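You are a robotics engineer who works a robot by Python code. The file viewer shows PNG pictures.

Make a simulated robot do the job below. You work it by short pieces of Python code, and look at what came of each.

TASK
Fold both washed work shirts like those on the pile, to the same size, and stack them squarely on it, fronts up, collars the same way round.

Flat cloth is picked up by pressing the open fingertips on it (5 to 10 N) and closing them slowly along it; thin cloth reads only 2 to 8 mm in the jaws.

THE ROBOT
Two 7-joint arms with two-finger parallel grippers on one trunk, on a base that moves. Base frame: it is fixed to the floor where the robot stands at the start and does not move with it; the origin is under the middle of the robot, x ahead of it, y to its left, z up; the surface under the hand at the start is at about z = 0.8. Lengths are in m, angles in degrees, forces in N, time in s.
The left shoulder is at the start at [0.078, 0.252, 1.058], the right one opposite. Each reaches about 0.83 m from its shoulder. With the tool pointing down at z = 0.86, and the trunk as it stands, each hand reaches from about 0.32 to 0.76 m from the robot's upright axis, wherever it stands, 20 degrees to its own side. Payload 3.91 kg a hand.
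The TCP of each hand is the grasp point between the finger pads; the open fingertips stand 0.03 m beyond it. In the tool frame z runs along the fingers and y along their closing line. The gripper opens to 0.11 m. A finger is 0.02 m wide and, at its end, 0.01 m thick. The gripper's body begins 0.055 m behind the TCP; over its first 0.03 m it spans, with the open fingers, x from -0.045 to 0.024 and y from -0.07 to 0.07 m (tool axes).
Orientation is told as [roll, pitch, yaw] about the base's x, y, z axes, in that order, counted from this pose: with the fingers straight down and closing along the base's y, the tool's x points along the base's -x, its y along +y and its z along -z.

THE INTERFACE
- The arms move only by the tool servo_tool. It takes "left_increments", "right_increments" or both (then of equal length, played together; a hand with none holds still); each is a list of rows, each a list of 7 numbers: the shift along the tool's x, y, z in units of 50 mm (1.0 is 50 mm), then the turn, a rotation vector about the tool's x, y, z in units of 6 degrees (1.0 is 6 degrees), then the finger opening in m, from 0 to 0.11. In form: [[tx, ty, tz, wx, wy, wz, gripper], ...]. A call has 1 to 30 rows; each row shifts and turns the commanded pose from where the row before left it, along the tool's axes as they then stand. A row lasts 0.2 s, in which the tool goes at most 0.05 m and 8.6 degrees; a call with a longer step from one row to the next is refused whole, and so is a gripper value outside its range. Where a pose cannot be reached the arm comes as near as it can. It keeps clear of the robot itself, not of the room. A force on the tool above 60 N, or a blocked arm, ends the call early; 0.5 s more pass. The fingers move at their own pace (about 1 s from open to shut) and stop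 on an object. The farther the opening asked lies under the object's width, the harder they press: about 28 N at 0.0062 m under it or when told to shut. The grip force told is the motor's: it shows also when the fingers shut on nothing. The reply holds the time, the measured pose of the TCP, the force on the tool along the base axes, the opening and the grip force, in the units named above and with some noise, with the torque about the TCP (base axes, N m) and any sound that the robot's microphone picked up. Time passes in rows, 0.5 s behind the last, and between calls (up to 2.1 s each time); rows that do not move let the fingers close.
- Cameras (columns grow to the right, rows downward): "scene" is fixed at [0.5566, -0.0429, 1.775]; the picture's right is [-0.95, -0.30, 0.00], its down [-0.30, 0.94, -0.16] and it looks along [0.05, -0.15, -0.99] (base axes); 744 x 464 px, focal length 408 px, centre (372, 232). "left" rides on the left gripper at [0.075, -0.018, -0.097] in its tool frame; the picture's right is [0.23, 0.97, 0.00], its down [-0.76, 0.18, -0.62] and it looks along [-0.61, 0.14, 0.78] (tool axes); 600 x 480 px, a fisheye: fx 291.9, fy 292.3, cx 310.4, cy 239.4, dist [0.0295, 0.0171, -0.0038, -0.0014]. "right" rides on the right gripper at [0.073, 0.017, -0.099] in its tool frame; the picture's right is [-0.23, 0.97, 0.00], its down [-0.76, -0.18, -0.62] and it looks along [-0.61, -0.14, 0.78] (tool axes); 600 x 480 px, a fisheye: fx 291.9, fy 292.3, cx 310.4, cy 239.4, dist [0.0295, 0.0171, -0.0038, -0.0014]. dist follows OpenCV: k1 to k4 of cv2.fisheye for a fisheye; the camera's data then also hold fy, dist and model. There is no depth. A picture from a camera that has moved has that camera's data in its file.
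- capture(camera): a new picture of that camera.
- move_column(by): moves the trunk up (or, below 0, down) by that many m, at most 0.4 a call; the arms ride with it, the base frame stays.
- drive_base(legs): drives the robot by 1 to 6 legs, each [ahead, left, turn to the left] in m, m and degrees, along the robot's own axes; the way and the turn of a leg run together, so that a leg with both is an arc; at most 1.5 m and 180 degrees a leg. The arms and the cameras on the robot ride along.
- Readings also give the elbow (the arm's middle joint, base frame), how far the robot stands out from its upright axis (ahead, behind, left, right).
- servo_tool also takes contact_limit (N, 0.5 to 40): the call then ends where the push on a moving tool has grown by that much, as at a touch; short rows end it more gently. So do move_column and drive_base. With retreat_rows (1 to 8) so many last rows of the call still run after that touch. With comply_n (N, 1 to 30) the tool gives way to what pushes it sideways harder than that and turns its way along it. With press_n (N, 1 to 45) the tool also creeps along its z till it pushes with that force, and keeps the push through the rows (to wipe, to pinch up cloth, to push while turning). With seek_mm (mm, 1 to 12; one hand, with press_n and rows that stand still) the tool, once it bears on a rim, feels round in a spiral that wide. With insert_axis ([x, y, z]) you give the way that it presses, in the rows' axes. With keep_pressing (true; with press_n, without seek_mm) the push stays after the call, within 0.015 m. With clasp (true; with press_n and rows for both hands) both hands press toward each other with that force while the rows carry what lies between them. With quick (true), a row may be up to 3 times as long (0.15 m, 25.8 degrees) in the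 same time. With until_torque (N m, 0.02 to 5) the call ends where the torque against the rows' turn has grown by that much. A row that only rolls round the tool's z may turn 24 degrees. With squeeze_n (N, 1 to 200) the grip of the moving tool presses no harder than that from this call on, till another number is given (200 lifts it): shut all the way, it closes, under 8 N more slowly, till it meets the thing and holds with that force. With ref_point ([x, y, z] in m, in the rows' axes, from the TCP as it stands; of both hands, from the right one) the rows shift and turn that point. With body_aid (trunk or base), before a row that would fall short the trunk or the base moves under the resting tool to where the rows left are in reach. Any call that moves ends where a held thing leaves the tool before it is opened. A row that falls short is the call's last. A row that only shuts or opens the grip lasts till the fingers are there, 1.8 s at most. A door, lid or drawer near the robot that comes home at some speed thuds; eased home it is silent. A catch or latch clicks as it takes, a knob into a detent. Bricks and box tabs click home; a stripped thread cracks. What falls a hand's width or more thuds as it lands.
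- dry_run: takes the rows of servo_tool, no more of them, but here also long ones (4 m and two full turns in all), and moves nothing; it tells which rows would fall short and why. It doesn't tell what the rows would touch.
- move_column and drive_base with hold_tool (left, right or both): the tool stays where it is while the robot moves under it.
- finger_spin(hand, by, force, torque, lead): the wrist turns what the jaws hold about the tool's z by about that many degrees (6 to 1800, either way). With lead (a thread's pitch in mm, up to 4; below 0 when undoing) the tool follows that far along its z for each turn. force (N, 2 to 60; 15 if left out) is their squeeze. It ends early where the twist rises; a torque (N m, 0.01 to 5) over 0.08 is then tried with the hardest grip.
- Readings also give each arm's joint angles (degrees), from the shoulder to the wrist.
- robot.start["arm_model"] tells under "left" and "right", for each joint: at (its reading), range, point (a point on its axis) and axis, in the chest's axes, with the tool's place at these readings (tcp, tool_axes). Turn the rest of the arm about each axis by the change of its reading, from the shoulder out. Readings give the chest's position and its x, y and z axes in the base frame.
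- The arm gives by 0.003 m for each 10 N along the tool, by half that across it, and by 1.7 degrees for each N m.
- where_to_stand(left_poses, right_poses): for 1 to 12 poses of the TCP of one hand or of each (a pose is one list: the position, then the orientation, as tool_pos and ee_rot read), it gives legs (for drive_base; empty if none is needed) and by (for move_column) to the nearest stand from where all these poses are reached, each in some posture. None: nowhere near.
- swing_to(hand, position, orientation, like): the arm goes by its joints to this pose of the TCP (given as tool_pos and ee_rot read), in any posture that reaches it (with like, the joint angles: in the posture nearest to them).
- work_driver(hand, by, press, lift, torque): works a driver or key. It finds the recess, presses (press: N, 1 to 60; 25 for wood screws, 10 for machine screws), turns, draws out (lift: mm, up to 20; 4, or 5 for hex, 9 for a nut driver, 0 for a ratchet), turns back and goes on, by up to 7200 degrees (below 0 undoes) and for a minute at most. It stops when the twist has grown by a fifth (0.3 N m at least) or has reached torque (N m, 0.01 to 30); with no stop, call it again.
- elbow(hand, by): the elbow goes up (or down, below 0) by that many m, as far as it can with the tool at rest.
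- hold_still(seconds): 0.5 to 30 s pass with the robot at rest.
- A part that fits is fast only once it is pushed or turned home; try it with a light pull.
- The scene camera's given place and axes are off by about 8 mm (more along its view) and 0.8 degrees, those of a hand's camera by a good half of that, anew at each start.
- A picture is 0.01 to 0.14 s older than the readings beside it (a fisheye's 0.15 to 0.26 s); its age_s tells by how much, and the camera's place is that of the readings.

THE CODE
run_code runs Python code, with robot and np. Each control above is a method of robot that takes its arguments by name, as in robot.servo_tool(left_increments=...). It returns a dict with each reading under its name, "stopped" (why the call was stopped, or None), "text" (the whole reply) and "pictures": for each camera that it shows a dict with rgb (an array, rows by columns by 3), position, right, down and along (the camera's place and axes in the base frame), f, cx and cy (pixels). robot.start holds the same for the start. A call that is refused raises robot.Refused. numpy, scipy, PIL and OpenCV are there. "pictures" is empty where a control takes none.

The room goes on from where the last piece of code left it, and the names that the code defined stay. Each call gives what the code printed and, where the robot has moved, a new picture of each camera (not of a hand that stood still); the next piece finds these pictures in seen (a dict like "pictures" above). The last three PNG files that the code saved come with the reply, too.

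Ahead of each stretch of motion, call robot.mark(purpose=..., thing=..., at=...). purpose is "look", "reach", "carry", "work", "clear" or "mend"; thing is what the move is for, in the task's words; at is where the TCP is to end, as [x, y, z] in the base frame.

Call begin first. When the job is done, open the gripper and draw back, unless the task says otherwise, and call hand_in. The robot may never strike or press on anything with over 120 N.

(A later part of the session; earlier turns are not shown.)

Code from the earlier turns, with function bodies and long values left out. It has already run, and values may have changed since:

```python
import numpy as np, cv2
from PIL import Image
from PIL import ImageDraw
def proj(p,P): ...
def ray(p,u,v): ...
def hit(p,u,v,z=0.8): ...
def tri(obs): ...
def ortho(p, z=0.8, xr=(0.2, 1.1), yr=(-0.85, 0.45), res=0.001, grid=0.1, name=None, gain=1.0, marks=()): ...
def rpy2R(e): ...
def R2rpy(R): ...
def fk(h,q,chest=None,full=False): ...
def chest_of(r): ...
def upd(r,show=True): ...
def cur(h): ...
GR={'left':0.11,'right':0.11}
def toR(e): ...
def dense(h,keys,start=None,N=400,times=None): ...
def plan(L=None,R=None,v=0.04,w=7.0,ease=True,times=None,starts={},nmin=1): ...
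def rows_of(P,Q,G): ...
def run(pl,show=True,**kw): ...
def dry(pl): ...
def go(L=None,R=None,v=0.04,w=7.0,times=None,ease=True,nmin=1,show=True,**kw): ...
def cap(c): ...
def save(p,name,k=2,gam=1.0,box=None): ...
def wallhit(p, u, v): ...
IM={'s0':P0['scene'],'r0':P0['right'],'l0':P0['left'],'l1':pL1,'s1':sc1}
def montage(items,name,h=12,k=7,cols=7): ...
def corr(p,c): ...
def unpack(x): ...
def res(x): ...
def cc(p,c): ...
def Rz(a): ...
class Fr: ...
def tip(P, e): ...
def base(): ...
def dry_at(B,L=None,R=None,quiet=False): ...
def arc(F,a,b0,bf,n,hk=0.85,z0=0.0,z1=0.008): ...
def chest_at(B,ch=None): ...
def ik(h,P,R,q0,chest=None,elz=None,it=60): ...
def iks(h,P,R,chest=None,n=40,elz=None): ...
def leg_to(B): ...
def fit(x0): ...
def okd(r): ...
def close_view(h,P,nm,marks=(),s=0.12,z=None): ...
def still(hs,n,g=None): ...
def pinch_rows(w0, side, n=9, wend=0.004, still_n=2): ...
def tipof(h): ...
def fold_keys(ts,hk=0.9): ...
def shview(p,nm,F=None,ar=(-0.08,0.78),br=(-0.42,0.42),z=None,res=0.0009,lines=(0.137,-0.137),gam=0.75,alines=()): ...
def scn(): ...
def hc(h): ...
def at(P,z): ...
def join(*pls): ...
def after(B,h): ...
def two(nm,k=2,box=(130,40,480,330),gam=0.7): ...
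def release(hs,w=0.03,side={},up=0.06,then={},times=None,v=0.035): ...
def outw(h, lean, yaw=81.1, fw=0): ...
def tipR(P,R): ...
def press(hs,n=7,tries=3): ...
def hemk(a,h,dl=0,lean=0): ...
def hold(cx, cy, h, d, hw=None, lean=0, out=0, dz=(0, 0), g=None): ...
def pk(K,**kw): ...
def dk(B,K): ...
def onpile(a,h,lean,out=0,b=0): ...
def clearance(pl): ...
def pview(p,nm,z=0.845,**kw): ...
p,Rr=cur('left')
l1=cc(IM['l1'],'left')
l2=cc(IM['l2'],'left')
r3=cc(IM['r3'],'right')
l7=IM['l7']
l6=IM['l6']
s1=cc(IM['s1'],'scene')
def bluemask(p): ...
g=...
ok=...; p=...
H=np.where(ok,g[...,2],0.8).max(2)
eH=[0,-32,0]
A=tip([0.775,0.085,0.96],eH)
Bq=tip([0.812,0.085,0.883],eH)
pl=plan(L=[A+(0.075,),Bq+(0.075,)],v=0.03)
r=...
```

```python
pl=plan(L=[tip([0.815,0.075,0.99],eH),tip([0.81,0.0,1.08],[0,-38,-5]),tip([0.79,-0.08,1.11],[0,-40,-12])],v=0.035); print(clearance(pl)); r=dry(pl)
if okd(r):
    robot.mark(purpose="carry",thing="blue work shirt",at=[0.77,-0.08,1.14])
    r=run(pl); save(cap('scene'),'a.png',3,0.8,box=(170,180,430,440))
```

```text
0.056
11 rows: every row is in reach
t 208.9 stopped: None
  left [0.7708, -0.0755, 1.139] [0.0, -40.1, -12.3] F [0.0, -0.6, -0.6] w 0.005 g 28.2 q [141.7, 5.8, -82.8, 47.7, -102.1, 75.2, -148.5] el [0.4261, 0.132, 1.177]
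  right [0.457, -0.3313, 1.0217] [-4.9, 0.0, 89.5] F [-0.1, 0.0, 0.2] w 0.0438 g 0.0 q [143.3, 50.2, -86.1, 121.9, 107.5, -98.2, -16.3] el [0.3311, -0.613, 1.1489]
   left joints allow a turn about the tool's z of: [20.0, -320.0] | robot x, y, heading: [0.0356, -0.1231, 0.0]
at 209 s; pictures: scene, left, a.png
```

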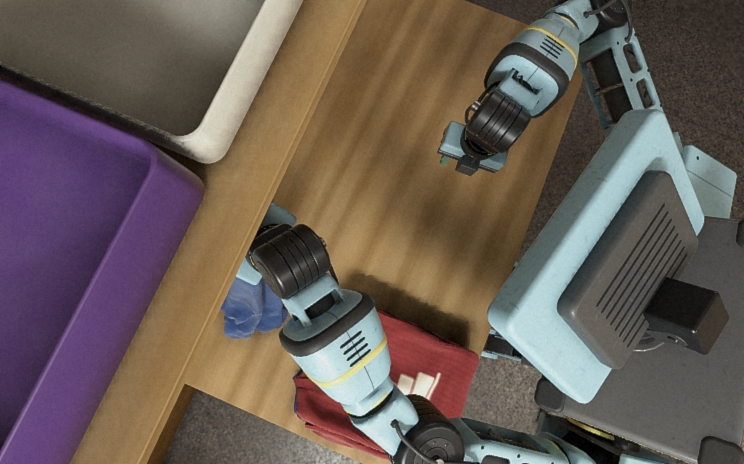

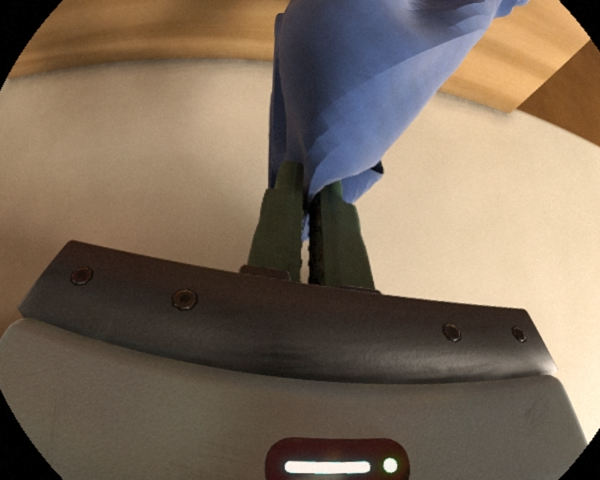

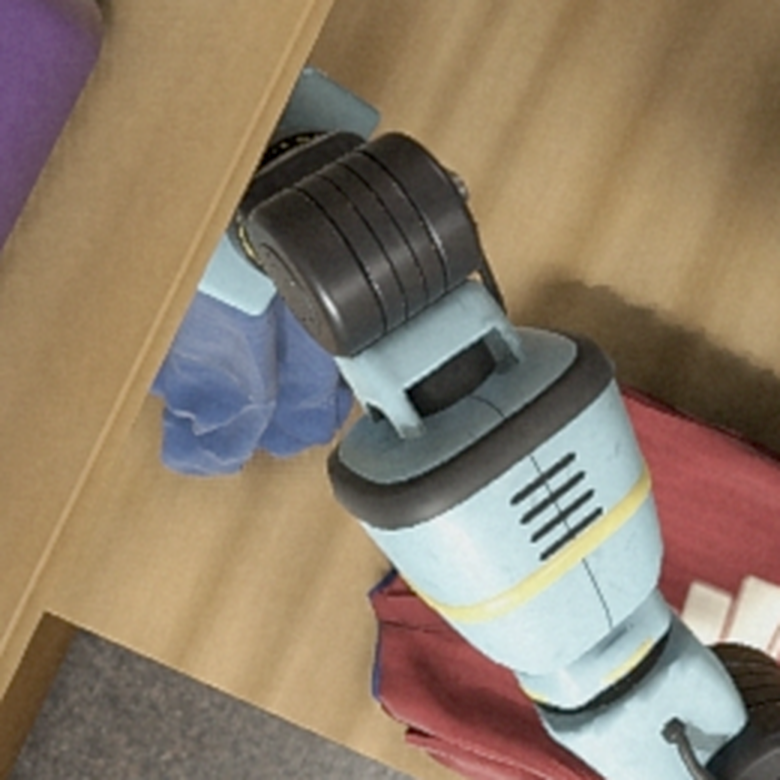

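```python
B=[0.02,-0.46,0]
robot.mark(purpose="carry",thing="blue work shirt",at=after(B,'left'))
r=upd(robot.drive_base(legs=[leg_to(B)]))
```

```text
t 213.8 stopped: None
  left [0.7545, -0.4153, 1.1391] [0.0, -40.1, -12.2] F [-0.1, -0.4, -0.7] w 0.005 g 28.2 q [141.7, 5.8, -82.9, 47.7, -102.1, 75.2, -148.5] el [0.4091, -0.2081, 1.1769]
  right [0.4408, -0.6713, 1.022] [-4.9, 0.0, 89.5] F [0.0, -0.2, 0.1] w 0.0438 g 0.1 q [143.3, 50.2, -86.1, 121.9, 107.5, -98.2, -16.3] el [0.3149, -0.9531, 1.1491]
   robot x, y, heading: [0.0171, -0.4606, 0.1]
at 214 s; pictures: scene, right, left
```

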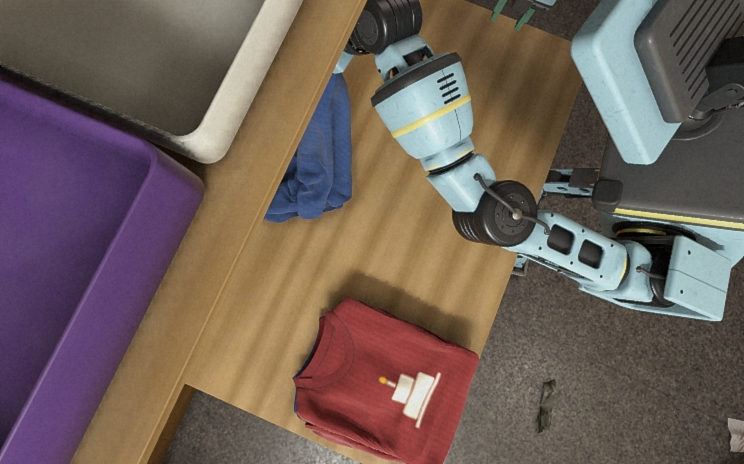

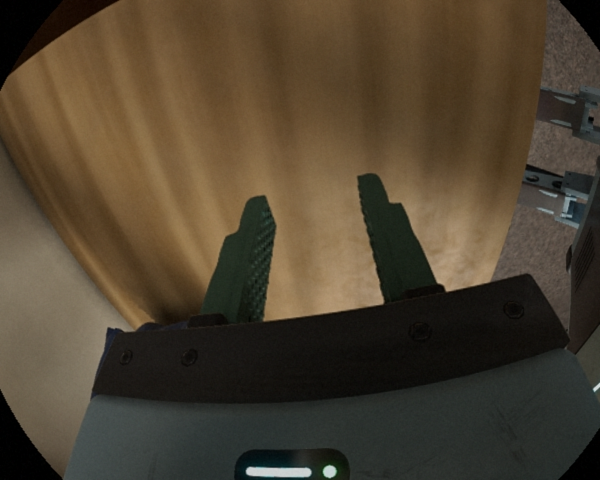

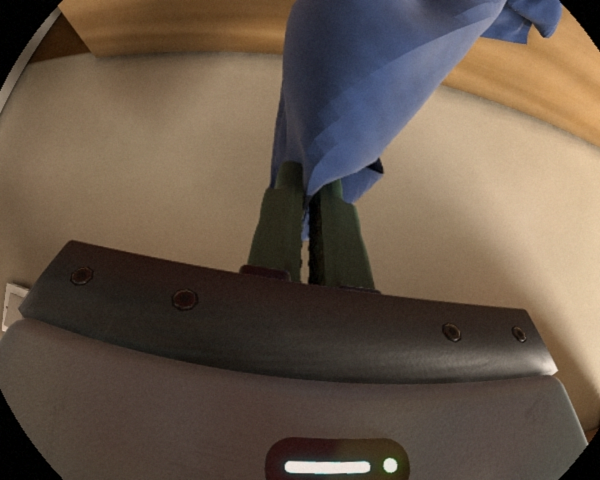

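```python
def Rzx(z,x):
    z=np.array(z,float); z/=np.linalg.norm(z); x=np.array(x,float); x-=z*(x@z); x/=np.linalg.norm(x); return np.stack([x,np.cross(z,x),z],1)
RL1=Rzx([0.35,-0.6,-0.7],[-1,0,-0.3]); RL2=Rzx([0.15,-0.95,-0.1],[-1,0,0])
RR1=rpy2R([0,-58,85])
for top in ([0.52,-0.33,1.52],[0.50,-0.28,1.55]):
    pl=plan(L=[([0.63,-0.38,1.2],RL1),([0.54,-0.34,1.34],Rzx([0.25,-0.85,-0.4],[-1,0,0])),(top,RL2)],R=[([0.45,-0.70,1.06],rpy2R([-3,-20,88])),([0.47,-0.72,1.1],rpy2R([0,-40,87])),([0.48,-0.72,1.14],RR1,0.07)],v=0.04)
    print(clearance(pl)); r=dry(pl)
```

```text
0.041
16 rows: every row is in reach
0.041
17 rows: every row is in reach
at 215 s; pictures: scene
```

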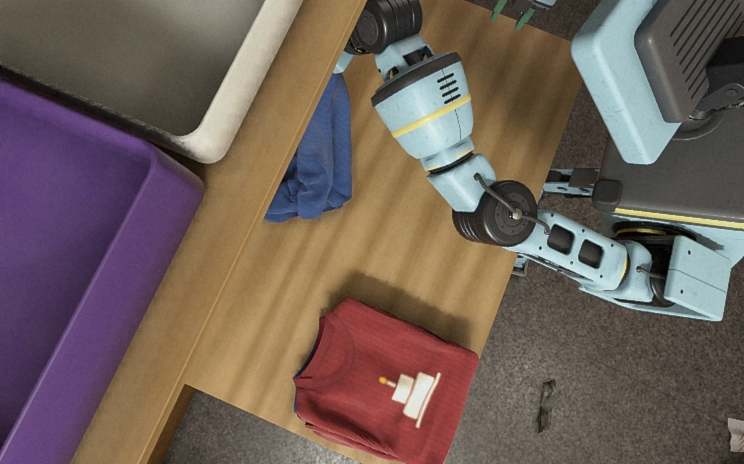

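```python
top=[0.52,-0.33,1.5]
pl=plan(L=[([0.63,-0.38,1.2],RL1),([0.54,-0.34,1.34],Rzx([0.25,-0.85,-0.4],[-1,0,0])),(top,RL2)],R=[([0.45,-0.70,1.06],rpy2R([-3,-20,88])),([0.47,-0.72,1.1],rpy2R([0,-40,87])),([0.48,-0.72,1.14],RR1,0.07)],v=0.04)
robot.mark(purpose="work",thing="blue work shirt",at=top)
r=run(pl)
def up(p,nm,k=2,gam=0.7,rot=180,box=None):
    im=Image.fromarray(p['rgb'])
    if box: im=im.crop(box)
    im.rotate(rot,expand=True).resize((int(im.width*k),int(im.height*k)) if rot in(0,180) else (int(im.height*k),int(im.width*k)),Image.LANCZOS).point(lambda v:int(255*(v/255)**gam)).save(nm)
up(cap('right'),'a.png')
```

```text
t 218.9 stopped: None
  left [0.5208, -0.3301, 1.5005] [-84.1, -0.7, 8.9] F [-0.2, -1.0, -0.8] w 0.0048 g 27.9 q [154.6, 22.9, -42.7, 48.0, -54.5, 80.3, -112.0] el [0.35, -0.1019, 1.249]
  right [0.4803, -0.7208, 1.1397] [-0.2, -58.0, 85.0] F [0.3, 0.9, 0.1] w 0.0711 g 0.1 q [131.9, 70.1, -70.1, 103.8, 141.8, -74.7, -43.3] el [0.231, -1.0202, 1.095]
   left joints allow a turn about the tool's z of: [60.0, -290.0] | right joints allow a turn about the tool's z of: [220.0, -150.0] | robot x, y, heading: [0.0171, -0.4608, 0.1]
at 219 s; pictures: scene, right, left, a.png
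```

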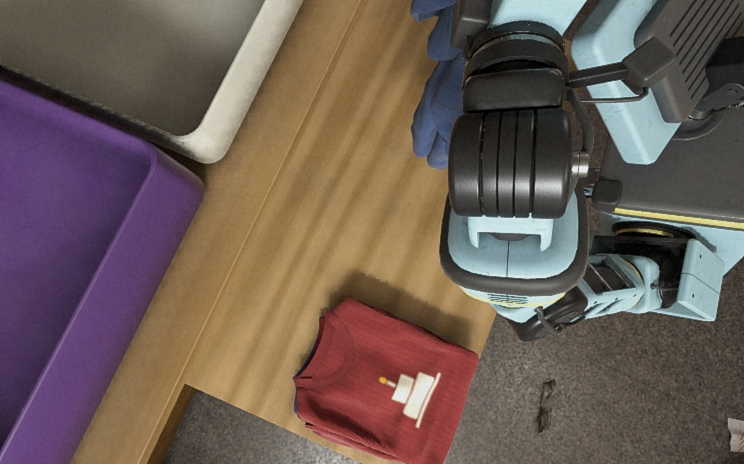

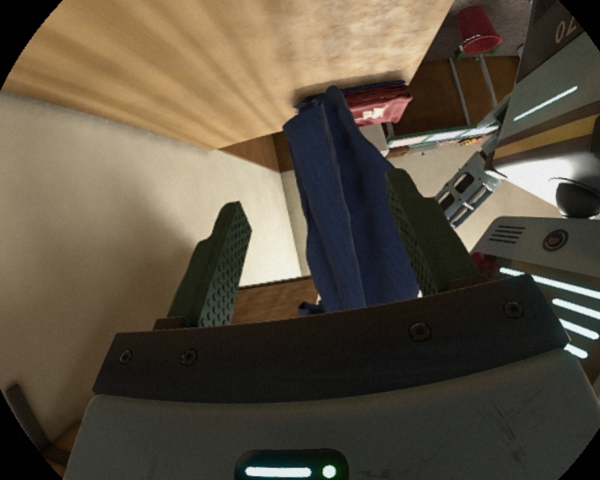

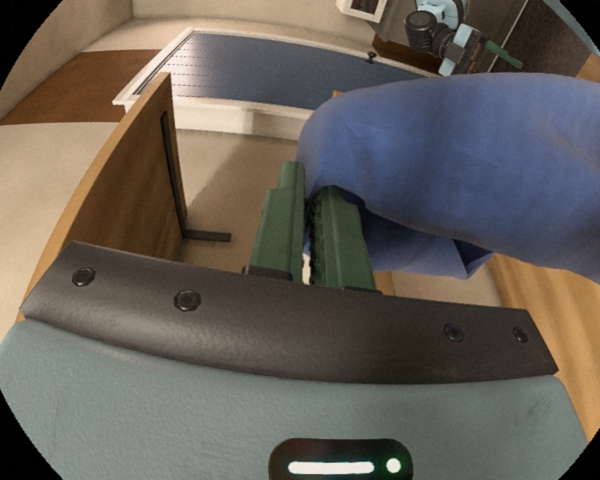

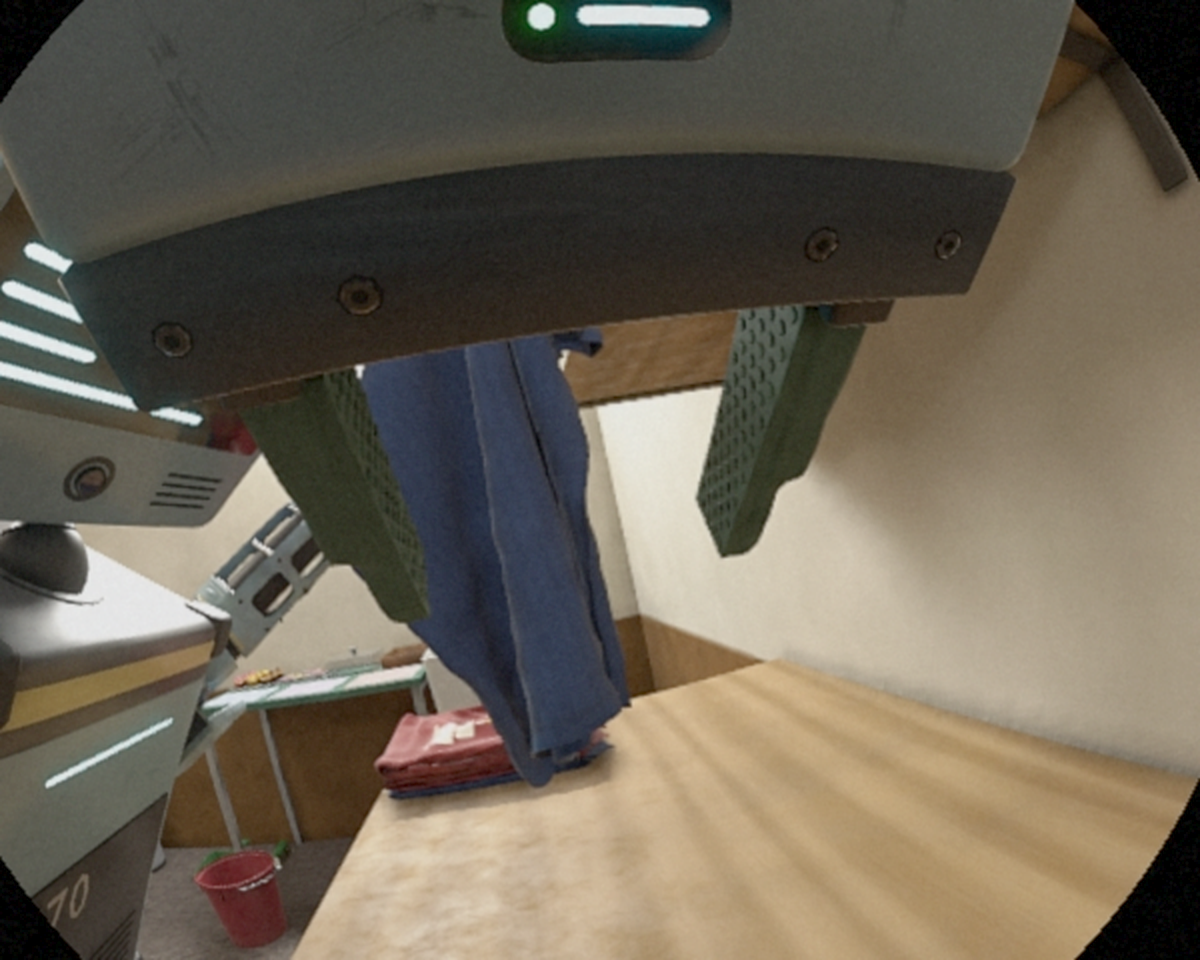

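```python
pr_=hc('right'); pl_=hc('left'); ps_=scn()
def avg(c,n=4):
    ps=[cap(c) for _ in range(n)]; p=dict(ps[-1]); p['rgb']=np.mean([q['rgb'] for q in ps],0).round().astype(np.uint8); return cc(p,c)
pr_=avg('right'); ps_=avg('scene'); pl_=avg('left')
def zoom(p,nm,box,k,gam=0.6,step=20,rot=False,gain=1.0):
    x0,y0,x1,y1=box; im=Image.fromarray(p['rgb']).crop(box).resize((int((x1-x0)*k),int((y1-y0)*k)),Image.BICUBIC).point(lambda v:min(255,int(gain*255*(v/255)**gam)))
    if rot: im=im.rotate(180)
    D=ImageDraw.Draw(im,'RGBA')
    for x in range((x0//step+1)*step,x1,step):
        X=(x+0.5-x0)*k; X=im.width-X if rot else X; D.line([X,0,X,8],fill=(255,255,0)); D.text((X+2,8),str(x),fill=(255,255,0))
    for y in range((y0//step+1)*step,y1,step):
        Y=(y+0.5-y0)*k; Y=im.height-Y if rot else Y; D.line([0,Y,8,Y],fill=(255,255,0)); D.text((10,Y-5),str(y),fill=(255,255,0))
    im.save(nm)
zoom(pr_,'a.png',(265,70,435,330),4.5,rot=True,gam=0.55,gain=1.3); zoom(ps_,'b.png',(390,0,490,185),6,gain=1.2); zoom(pl_,'c.png',(280,60,600,300),3.5,gain=1.1)
```

```text
at 221 s; pictures: a.png, b.png, c.png
```

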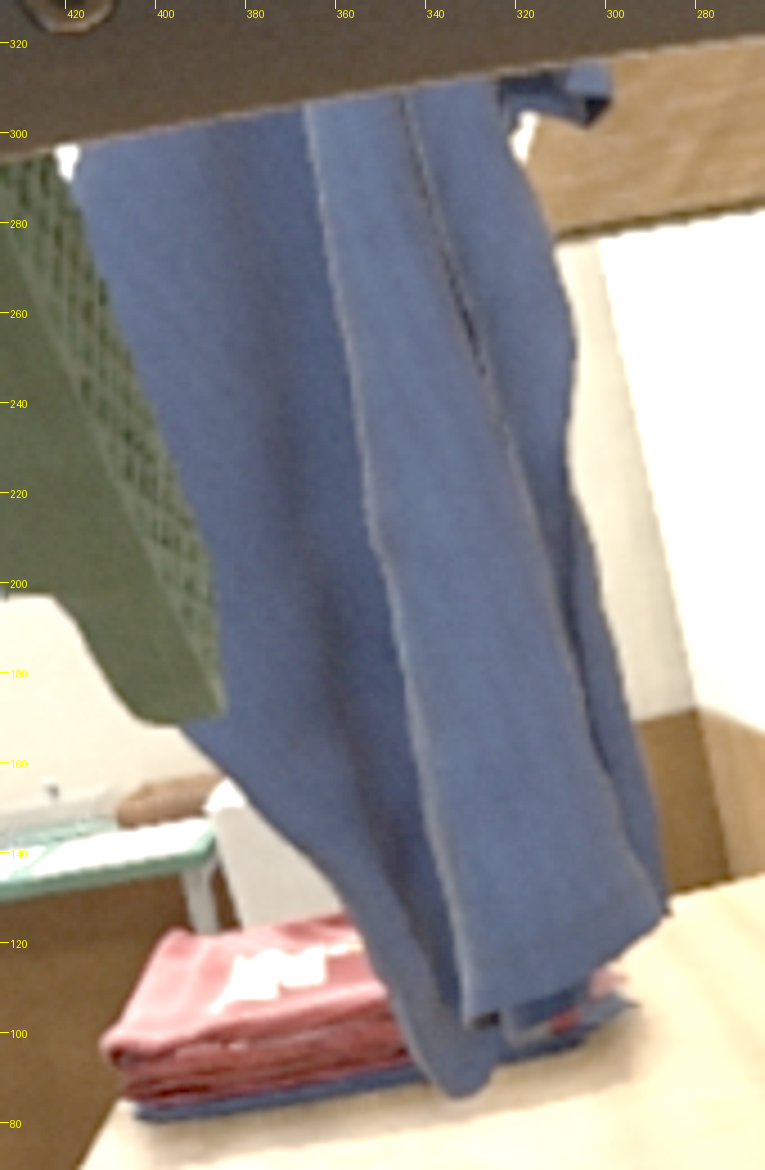

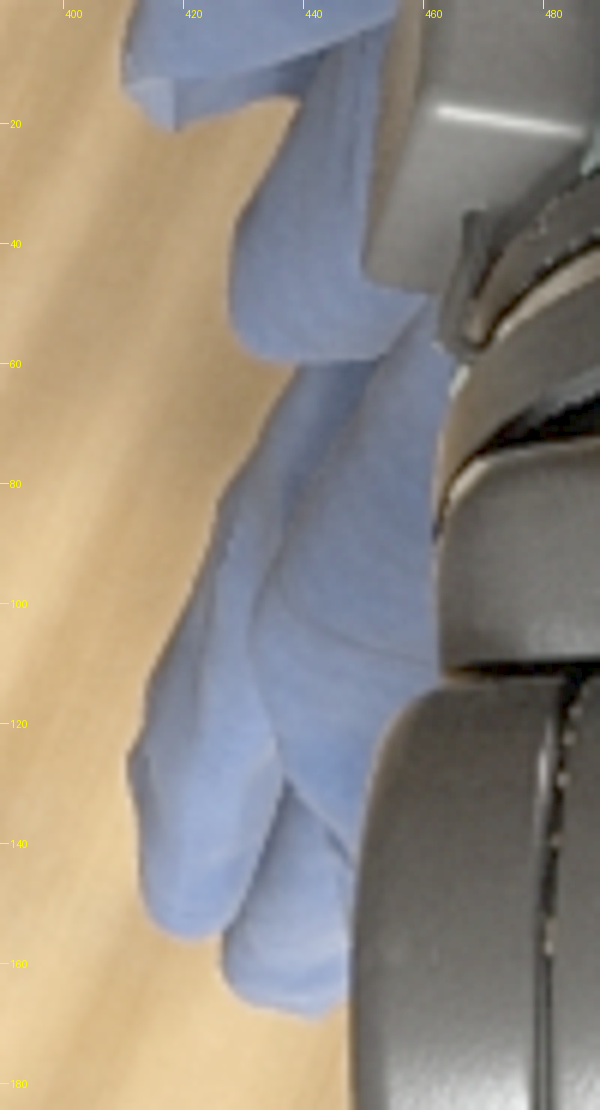

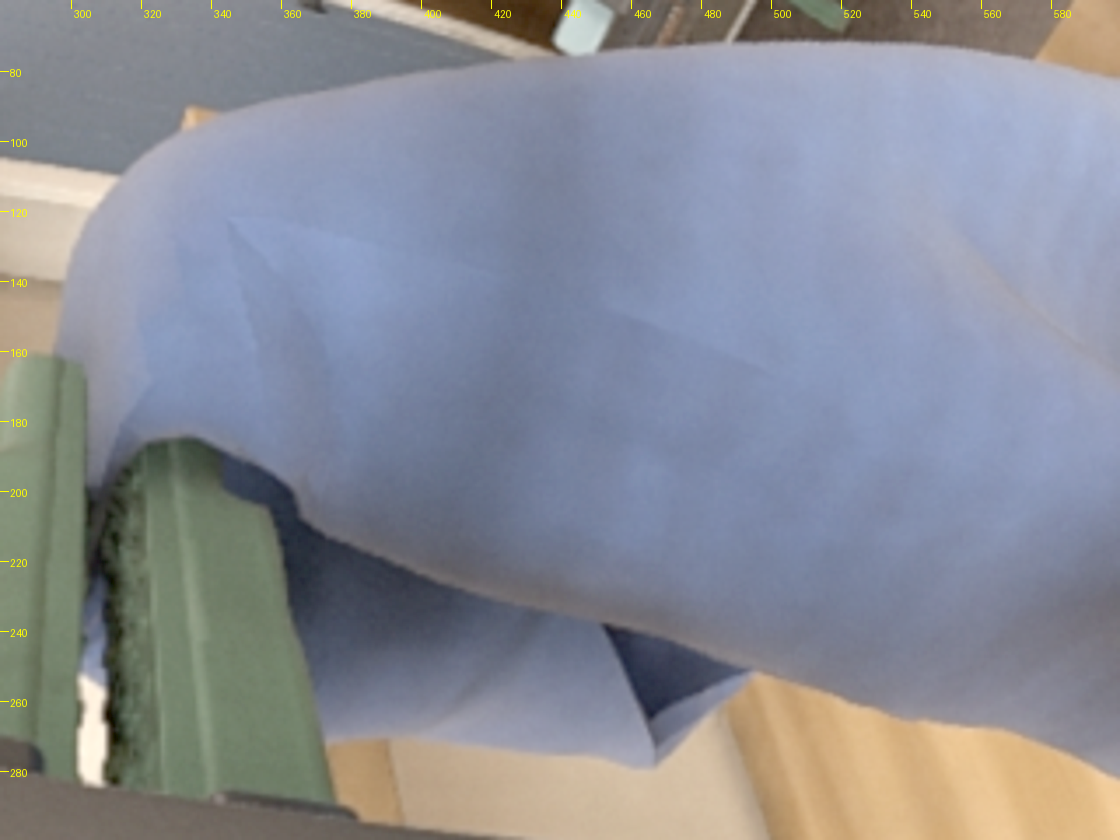

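```python
def aty(p,u,v,y): d=ray(p,u,v); o=np.asarray(p['position']); return o+d*(y-o[1])/d[1]
for nm,uv in (('corner',(331,102)),('lowest',(333,86)),('right',(286,127)),('seam mid',(352,210)),('seam top',(366,300)),('sleeve',(300,305))):
    print(nm,[aty(pr_,*uv,y).round(3).tolist() for y in(-0.46,-0.40,-0.34,-0.28)])
print('sleeve',tri([(pr_,303,302),(pl_,466,278),(ps_,418,21)]))
for uv in((421,156),(440,168),(410,125)): print(uv,[hit(ps_,*uv,z).round(3).tolist() for z in(0.88,0.95,1.05)])
IM['rA']=pr_
```

```text
corner [[0.48, -0.46, 0.988], [0.485, -0.4, 0.966], [0.489, -0.34, 0.944], [0.493, -0.28, 0.922]]
lowest [[0.473, -0.46, 0.966], [0.476, -0.4, 0.94], [0.48, -0.34, 0.915], [0.483, -0.28, 0.89]]
right [[0.548, -0.46, 1.008], [0.563, -0.4, 0.989], [0.578, -0.34, 0.97], [0.592, -0.28, 0.951]]
seam mid [[0.481, -0.46, 1.136], [0.486, -0.4, 1.138], [0.49, -0.34, 1.139], [0.495, -0.28, 1.14]]
seam top [[0.483, -0.46, 1.26], [0.487, -0.4, 1.281], [0.492, -0.34, 1.302], [0.497, -0.28, 1.322]]
sleeve [[0.577, -0.46, 1.256], [0.596, -0.4, 1.276], [0.615, -0.34, 1.296], [0.635, -0.28, 1.316]]
sleeve (array([ 0.60299897, -0.38080269,  1.30004879]), [array([-1.5, 12.4]), array([20.7, -9.8]), array([-11.5,   4.9])])
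(421, 156) [[0.525, -0.377, 0.88], [0.527, -0.35, 0.95], [0.529, -0.312, 1.05]]
(440, 168) [[0.475, -0.363, 0.88], [0.481, -0.337, 0.95], [0.488, -0.301, 1.05]]
(410, 125) [[0.571, -0.441, 0.88], [0.569, -0.41, 0.95], [0.566, -0.365, 1.05]]
at 221 s; pictures: none, as the robot has not moved
```

```python
RG=rpy2R([0,-68,52]); print(RG[:,2])
pre=np.array([0.483,-0.42,0.99])-0.13*RG[:,2]
pl=plan(R=[(pre,RG,0.05)],v=0.035); r=dry(pl)
if okd(r):
    robot.mark(purpose="reach",thing="hem corner of the blue work shirt",at=[float(x) for x in pre])
    r=run(pl); IM['rB']=avg('right'); zoom(IM['rB'],'a.png',(150,0,500,330),3.2,rot=True,gam=0.55,gain=1.2)
```

```text
[ 0.57083138  0.73063085 -0.37460659]
9 rows: right hand would fall short: row 7, 8, 9 (row 7: joint 4 at its end (1 is at the shoulder); short by 0.015 m and 2.0 degrees; the last pose is in reach with the trunk moved by 0.15 m; with body_aid the robot looks for a place from which the rows are in reach)
at 221 s; pictures: scene
```

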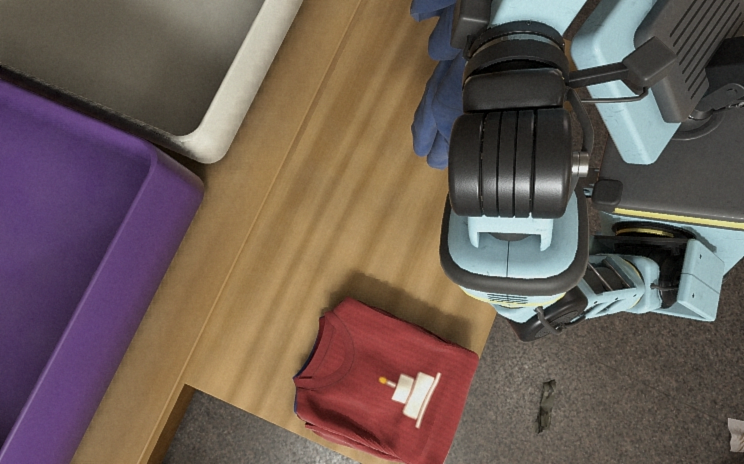

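```python
RG=rpy2R([0,-68,68])
pre=np.array([0.483,-0.42,0.99])-0.12*RG[:,2]
pl=plan(R=[(pre,RG,0.05)],v=0.035); r=dry(pl)
if okd(r):
    robot.mark(purpose="reach",thing="hem corner of the blue work shirt",at=[float(x) for x in pre])
    r=run(pl); IM['rB']=avg('right'); zoom(IM['rB'],'a.png',(150,0,500,330),3.2,rot=True,gam=0.55,gain=1.2)
```

```text
8 rows: every row is in reach
t 222.7 stopped: None
  left [0.5207, -0.3304, 1.4997] [-84.0, -0.7, 8.9] F [-0.2, -1.1, -0.7] w 0.0048 g 28.1 q [154.2, 23.1, -42.7, 48.7, -54.5, 80.1, -111.8] el [0.3499, -0.1011, 1.248]
  right [0.4396, -0.5225, 1.0353] [0.3, -68.2, 68.2] F [0.0, 0.9, 0.2] w 0.0511 g 0.0 q [129.6, 58.3, -88.6, 138.4, 73.4, -26.6, 27.1] el [0.2941, -0.9841, 1.0899]
   right joints allow a turn about the tool's z of: [150.0, -280.0] | robot x, y, heading: [0.0171, -0.4608, 0.1]
at 223 s; pictures: scene, right, a.png
```

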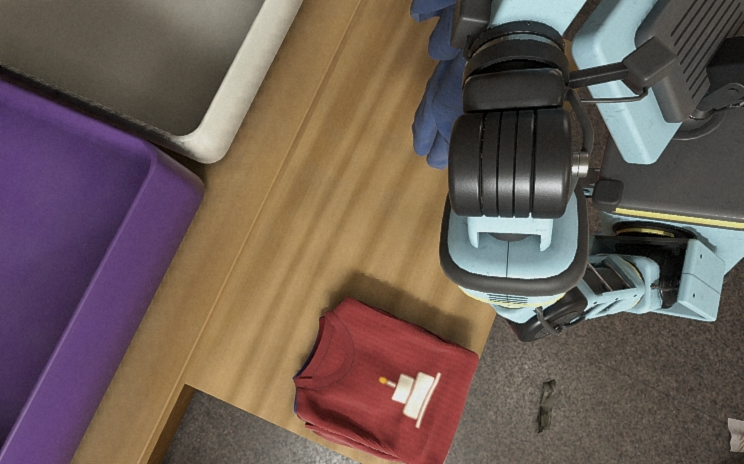

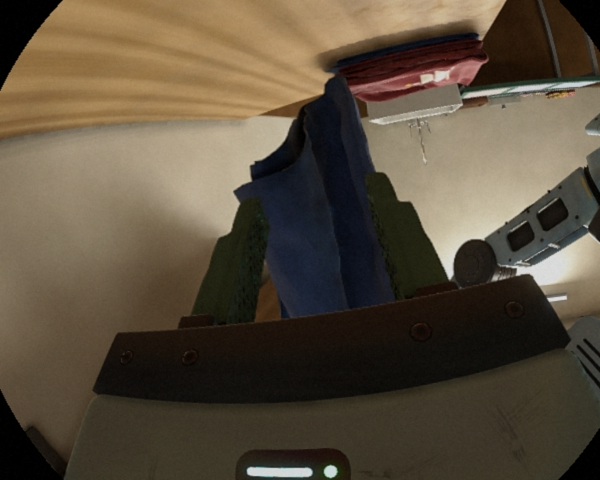

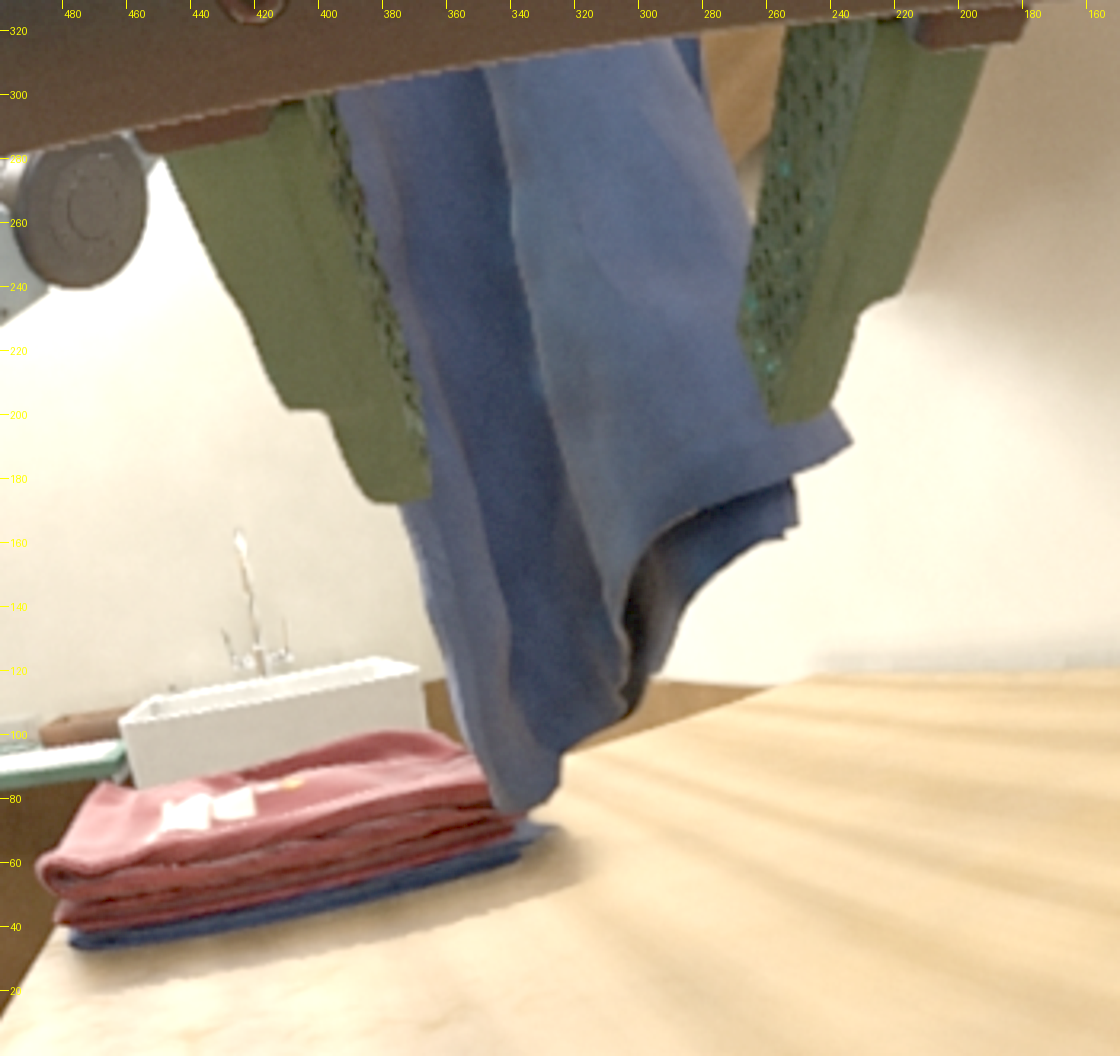

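```python
rA,rB=IM['rA'],IM['rB']
print('tip',tri([(rA,286,126.5),(rB,233,191.5)])); print('tip3',tri([(rA,286,126.5),(rB,233,191.5),(ps_,410.5,125)]))
print('fold',tri([(rA,331,102),(rB,305,132)])); print('lowest',tri([(rA,333,86),(rB,337,75)]))
zoom(rB,'a.png',(215,90,345,230),8,rot=True,gam=0.5,gain=1.3,step=10)
```

```text
tip (array([ 0.54633743, -0.45399839,  1.00969169]), [array([2.5, 2.6]), array([-4.8, -4. ])])
tip3 (array([ 0.56952339, -0.40233162,  0.99994989]), [array([-3.3,  7.9]), array([ 10.7, -19.9]), array([ 0.8, -7. ])])
fold (array([ 0.48129343, -0.43140287,  0.97988711]), [array([1.1, 1.2]), array([-2.4, -2.1])])
lowest (array([ 0.47757177, -0.34278596,  0.91995815]), [array([1.4, 1.7]), array([-2.7, -2.7])])
at 223 s; pictures: a.png
```

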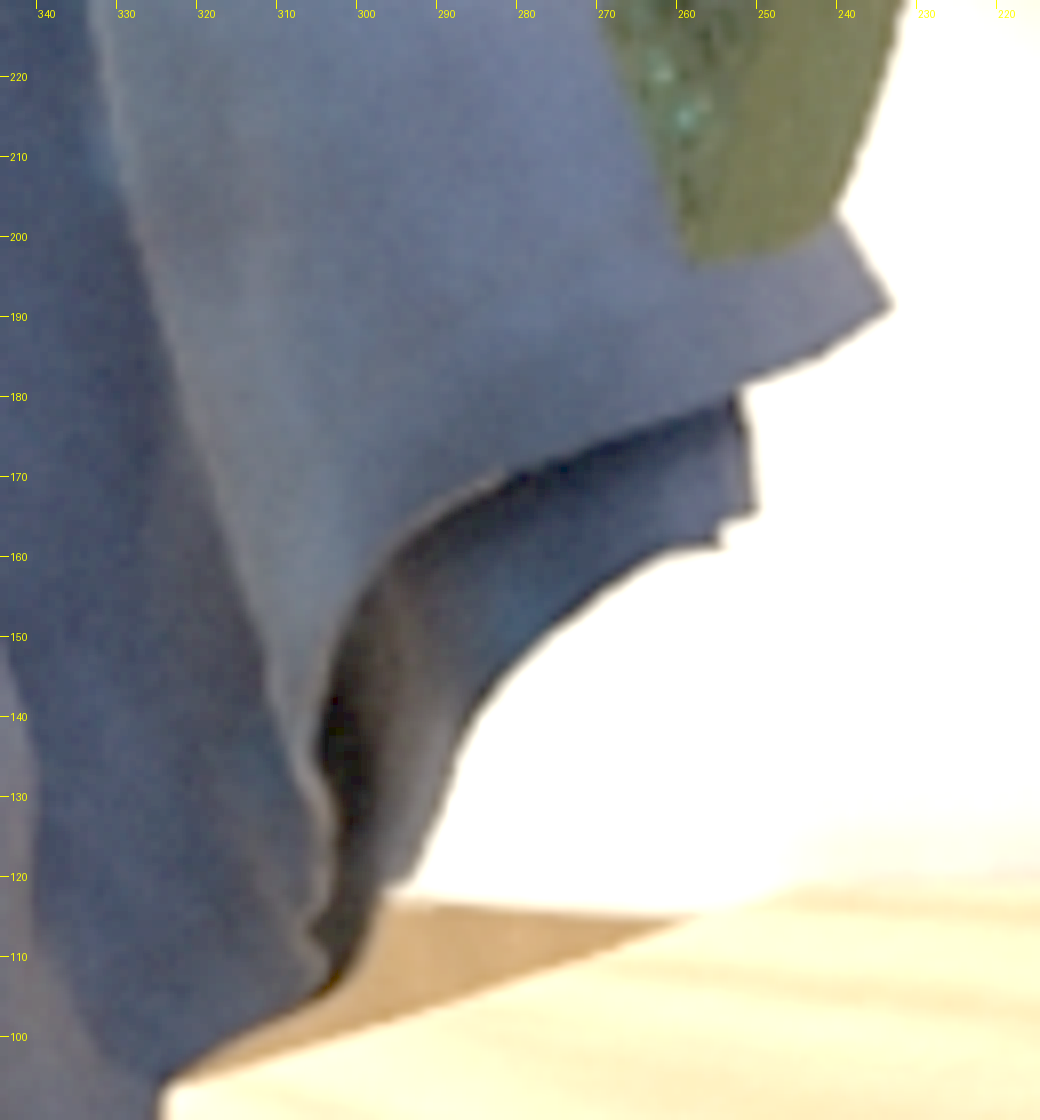

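```python
RG=rpy2R([0,-66,122]); T=np.array([0.535,-0.453,1.03])
pre=T-0.10*RG[:,2]
pl=plan(R=[([0.51,-0.56,1.05],rpy2R([0,-67,95]),0.05),(pre,RG,0.05)],v=0.035); r=dry(pl)
if okd(r):
    robot.mark(purpose="reach",thing="hem corner of the blue work shirt",at=[float(x) for x in pre])
    r=run(pl); IM['rC']=avg('right'); zoom(IM['rC'],'a.png',(150,0,500,330),3.2,rot=True,gam=0.55,gain=1.2)
```

```text
9 rows: every row is in reach
t 225.4 stopped: None
  left [0.5208, -0.33, 1.4996] [-84.0, -0.7, 8.9] F [-0.1, -0.9, -1.0] w 0.0048 g 27.9 q [154.4, 23.0, -42.7, 48.4, -54.5, 80.2, -111.8] el [0.3499, -0.1011, 1.248]
  right [0.5839, -0.5315, 1.0703] [0.5, -65.8, 121.6] F [0.9, 0.8, 0.4] w 0.0511 g 0.0 q [120.8, 22.5, -68.7, 58.3, 144.0, -95.5, -73.8] el [0.4141, -0.818, 1.065]
   right joints allow a turn about the tool's z of: [250.0, -110.0] | robot x, y, heading: [0.017, -0.4608, 0.1]
at 226 s; pictures: scene, right, a.png
```

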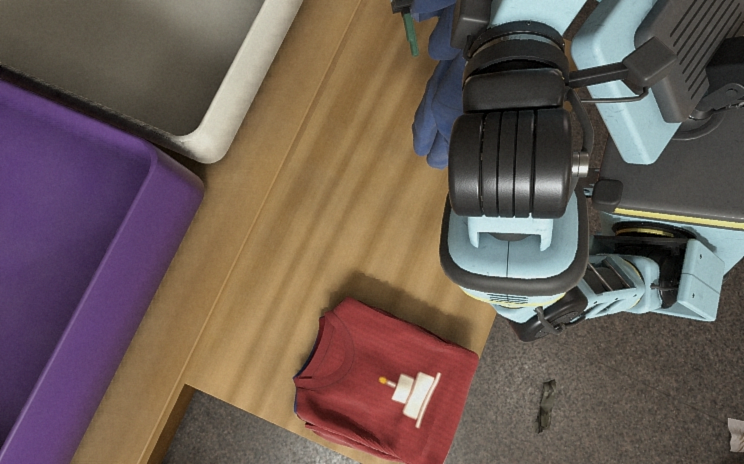

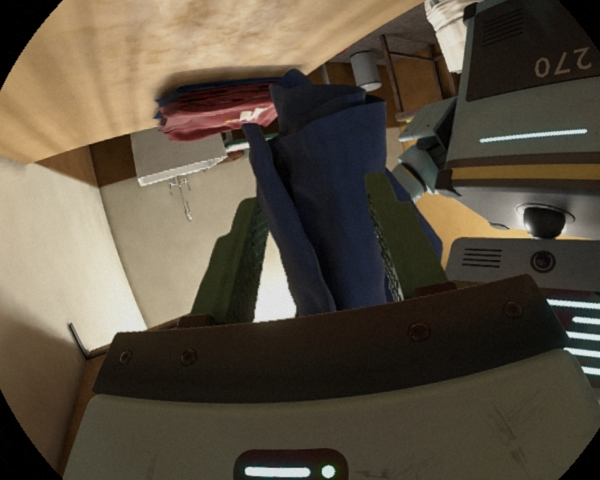

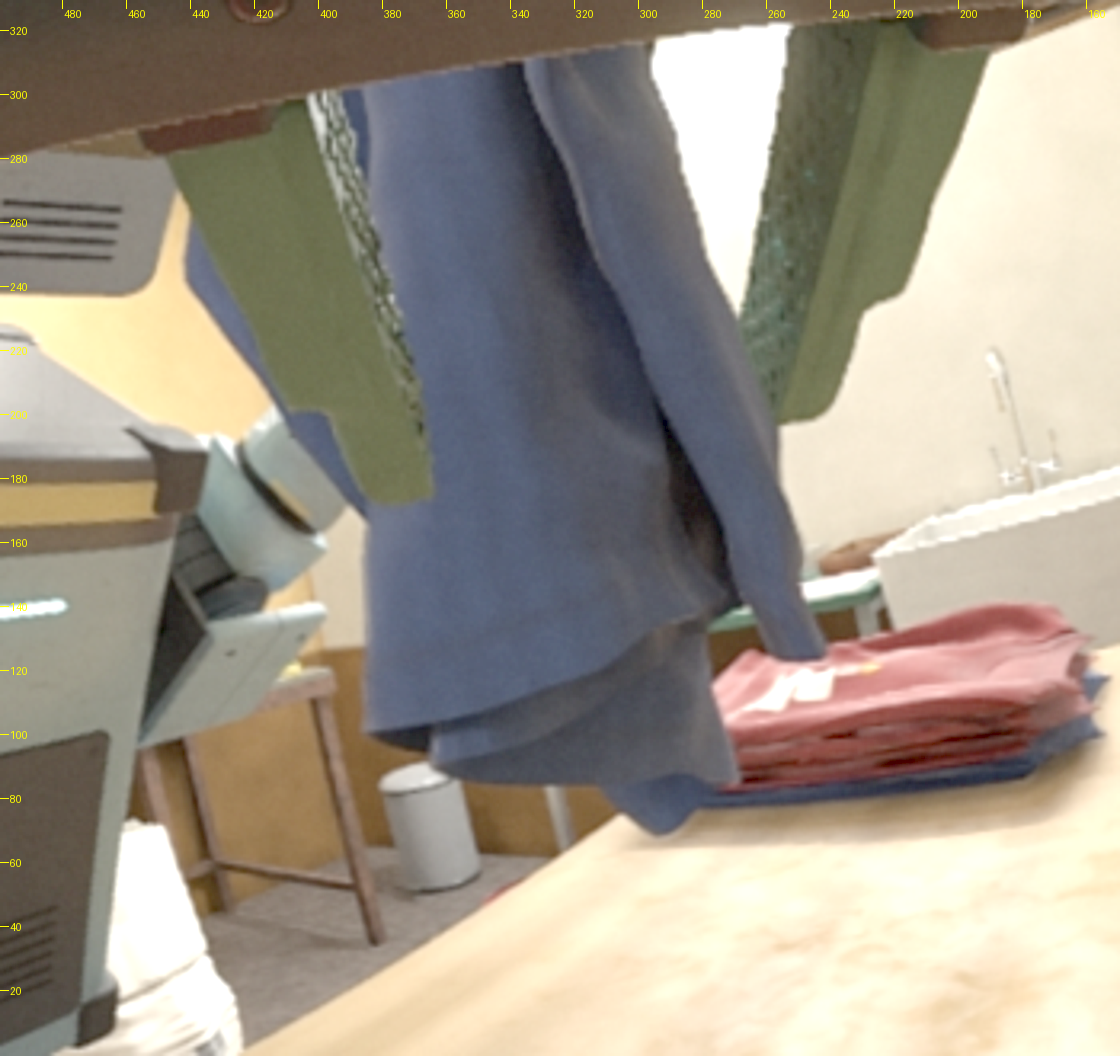

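```python
RG=rpy2R([0,-70,80]); pl_now,Rl_now=cur('left')
for ang,tp in((55,[0.51,-0.25,1.49]),(40,[0.51,-0.27,1.49])):
    pl=plan(R=[([0.55,-0.60,1.15],rpy2R([0,-68,100]),0.06),([0.50,-0.60,1.27],RG,0.06)],L=[((pl_now+tp)/2,Rz(ang/2)@Rl_now),(tp,Rz(ang)@Rl_now)],v=0.035); print(clearance(pl)); r=dry(pl)
    if okd(r): break
if okd(r):
    robot.mark(purpose="reach",thing="other shoulder of the blue work shirt",at=[0.50,-0.60,1.27])
    r=run(pl); IM['rD']=avg('right'); IM['sD']=avg('scene'); zoom(IM['rD'],'a.png',(150,0,500,330),3.2,rot=True,gam=0.55,gain=1.2); zoom(IM['sD'],'b.png',(340,0,560,260),4,gain=1.1)
```

```text
0.07
10 rows: every row is in reach
t 228.8 stopped: None
  left [0.5101, -0.25, 1.4905] [-84.0, -0.8, 63.9] F [-0.4, -0.9, -0.9] w 0.0048 g 27.6 q [157.0, 38.0, -47.1, 85.4, -104.7, 80.2, -63.2] el [0.31, -0.0248, 1.238]
  right [0.4998, -0.5997, 1.2699] [-0.1, -69.9, 79.8] F [0.3, 0.9, 0.2] w 0.061 g 0.0 q [137.7, 50.7, -61.3, 98.3, 133.6, -61.8, -20.4] el [0.3141, -0.957, 1.139]
   left joints allow a turn about the tool's z of: [110.0, -260.0] | right joints allow a turn about the tool's z of: [210.0, -160.0] | robot x, y, heading: [0.0171, -0.4608, 0.1]
at 231 s; pictures: scene, right, left, a.png, b.png
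```

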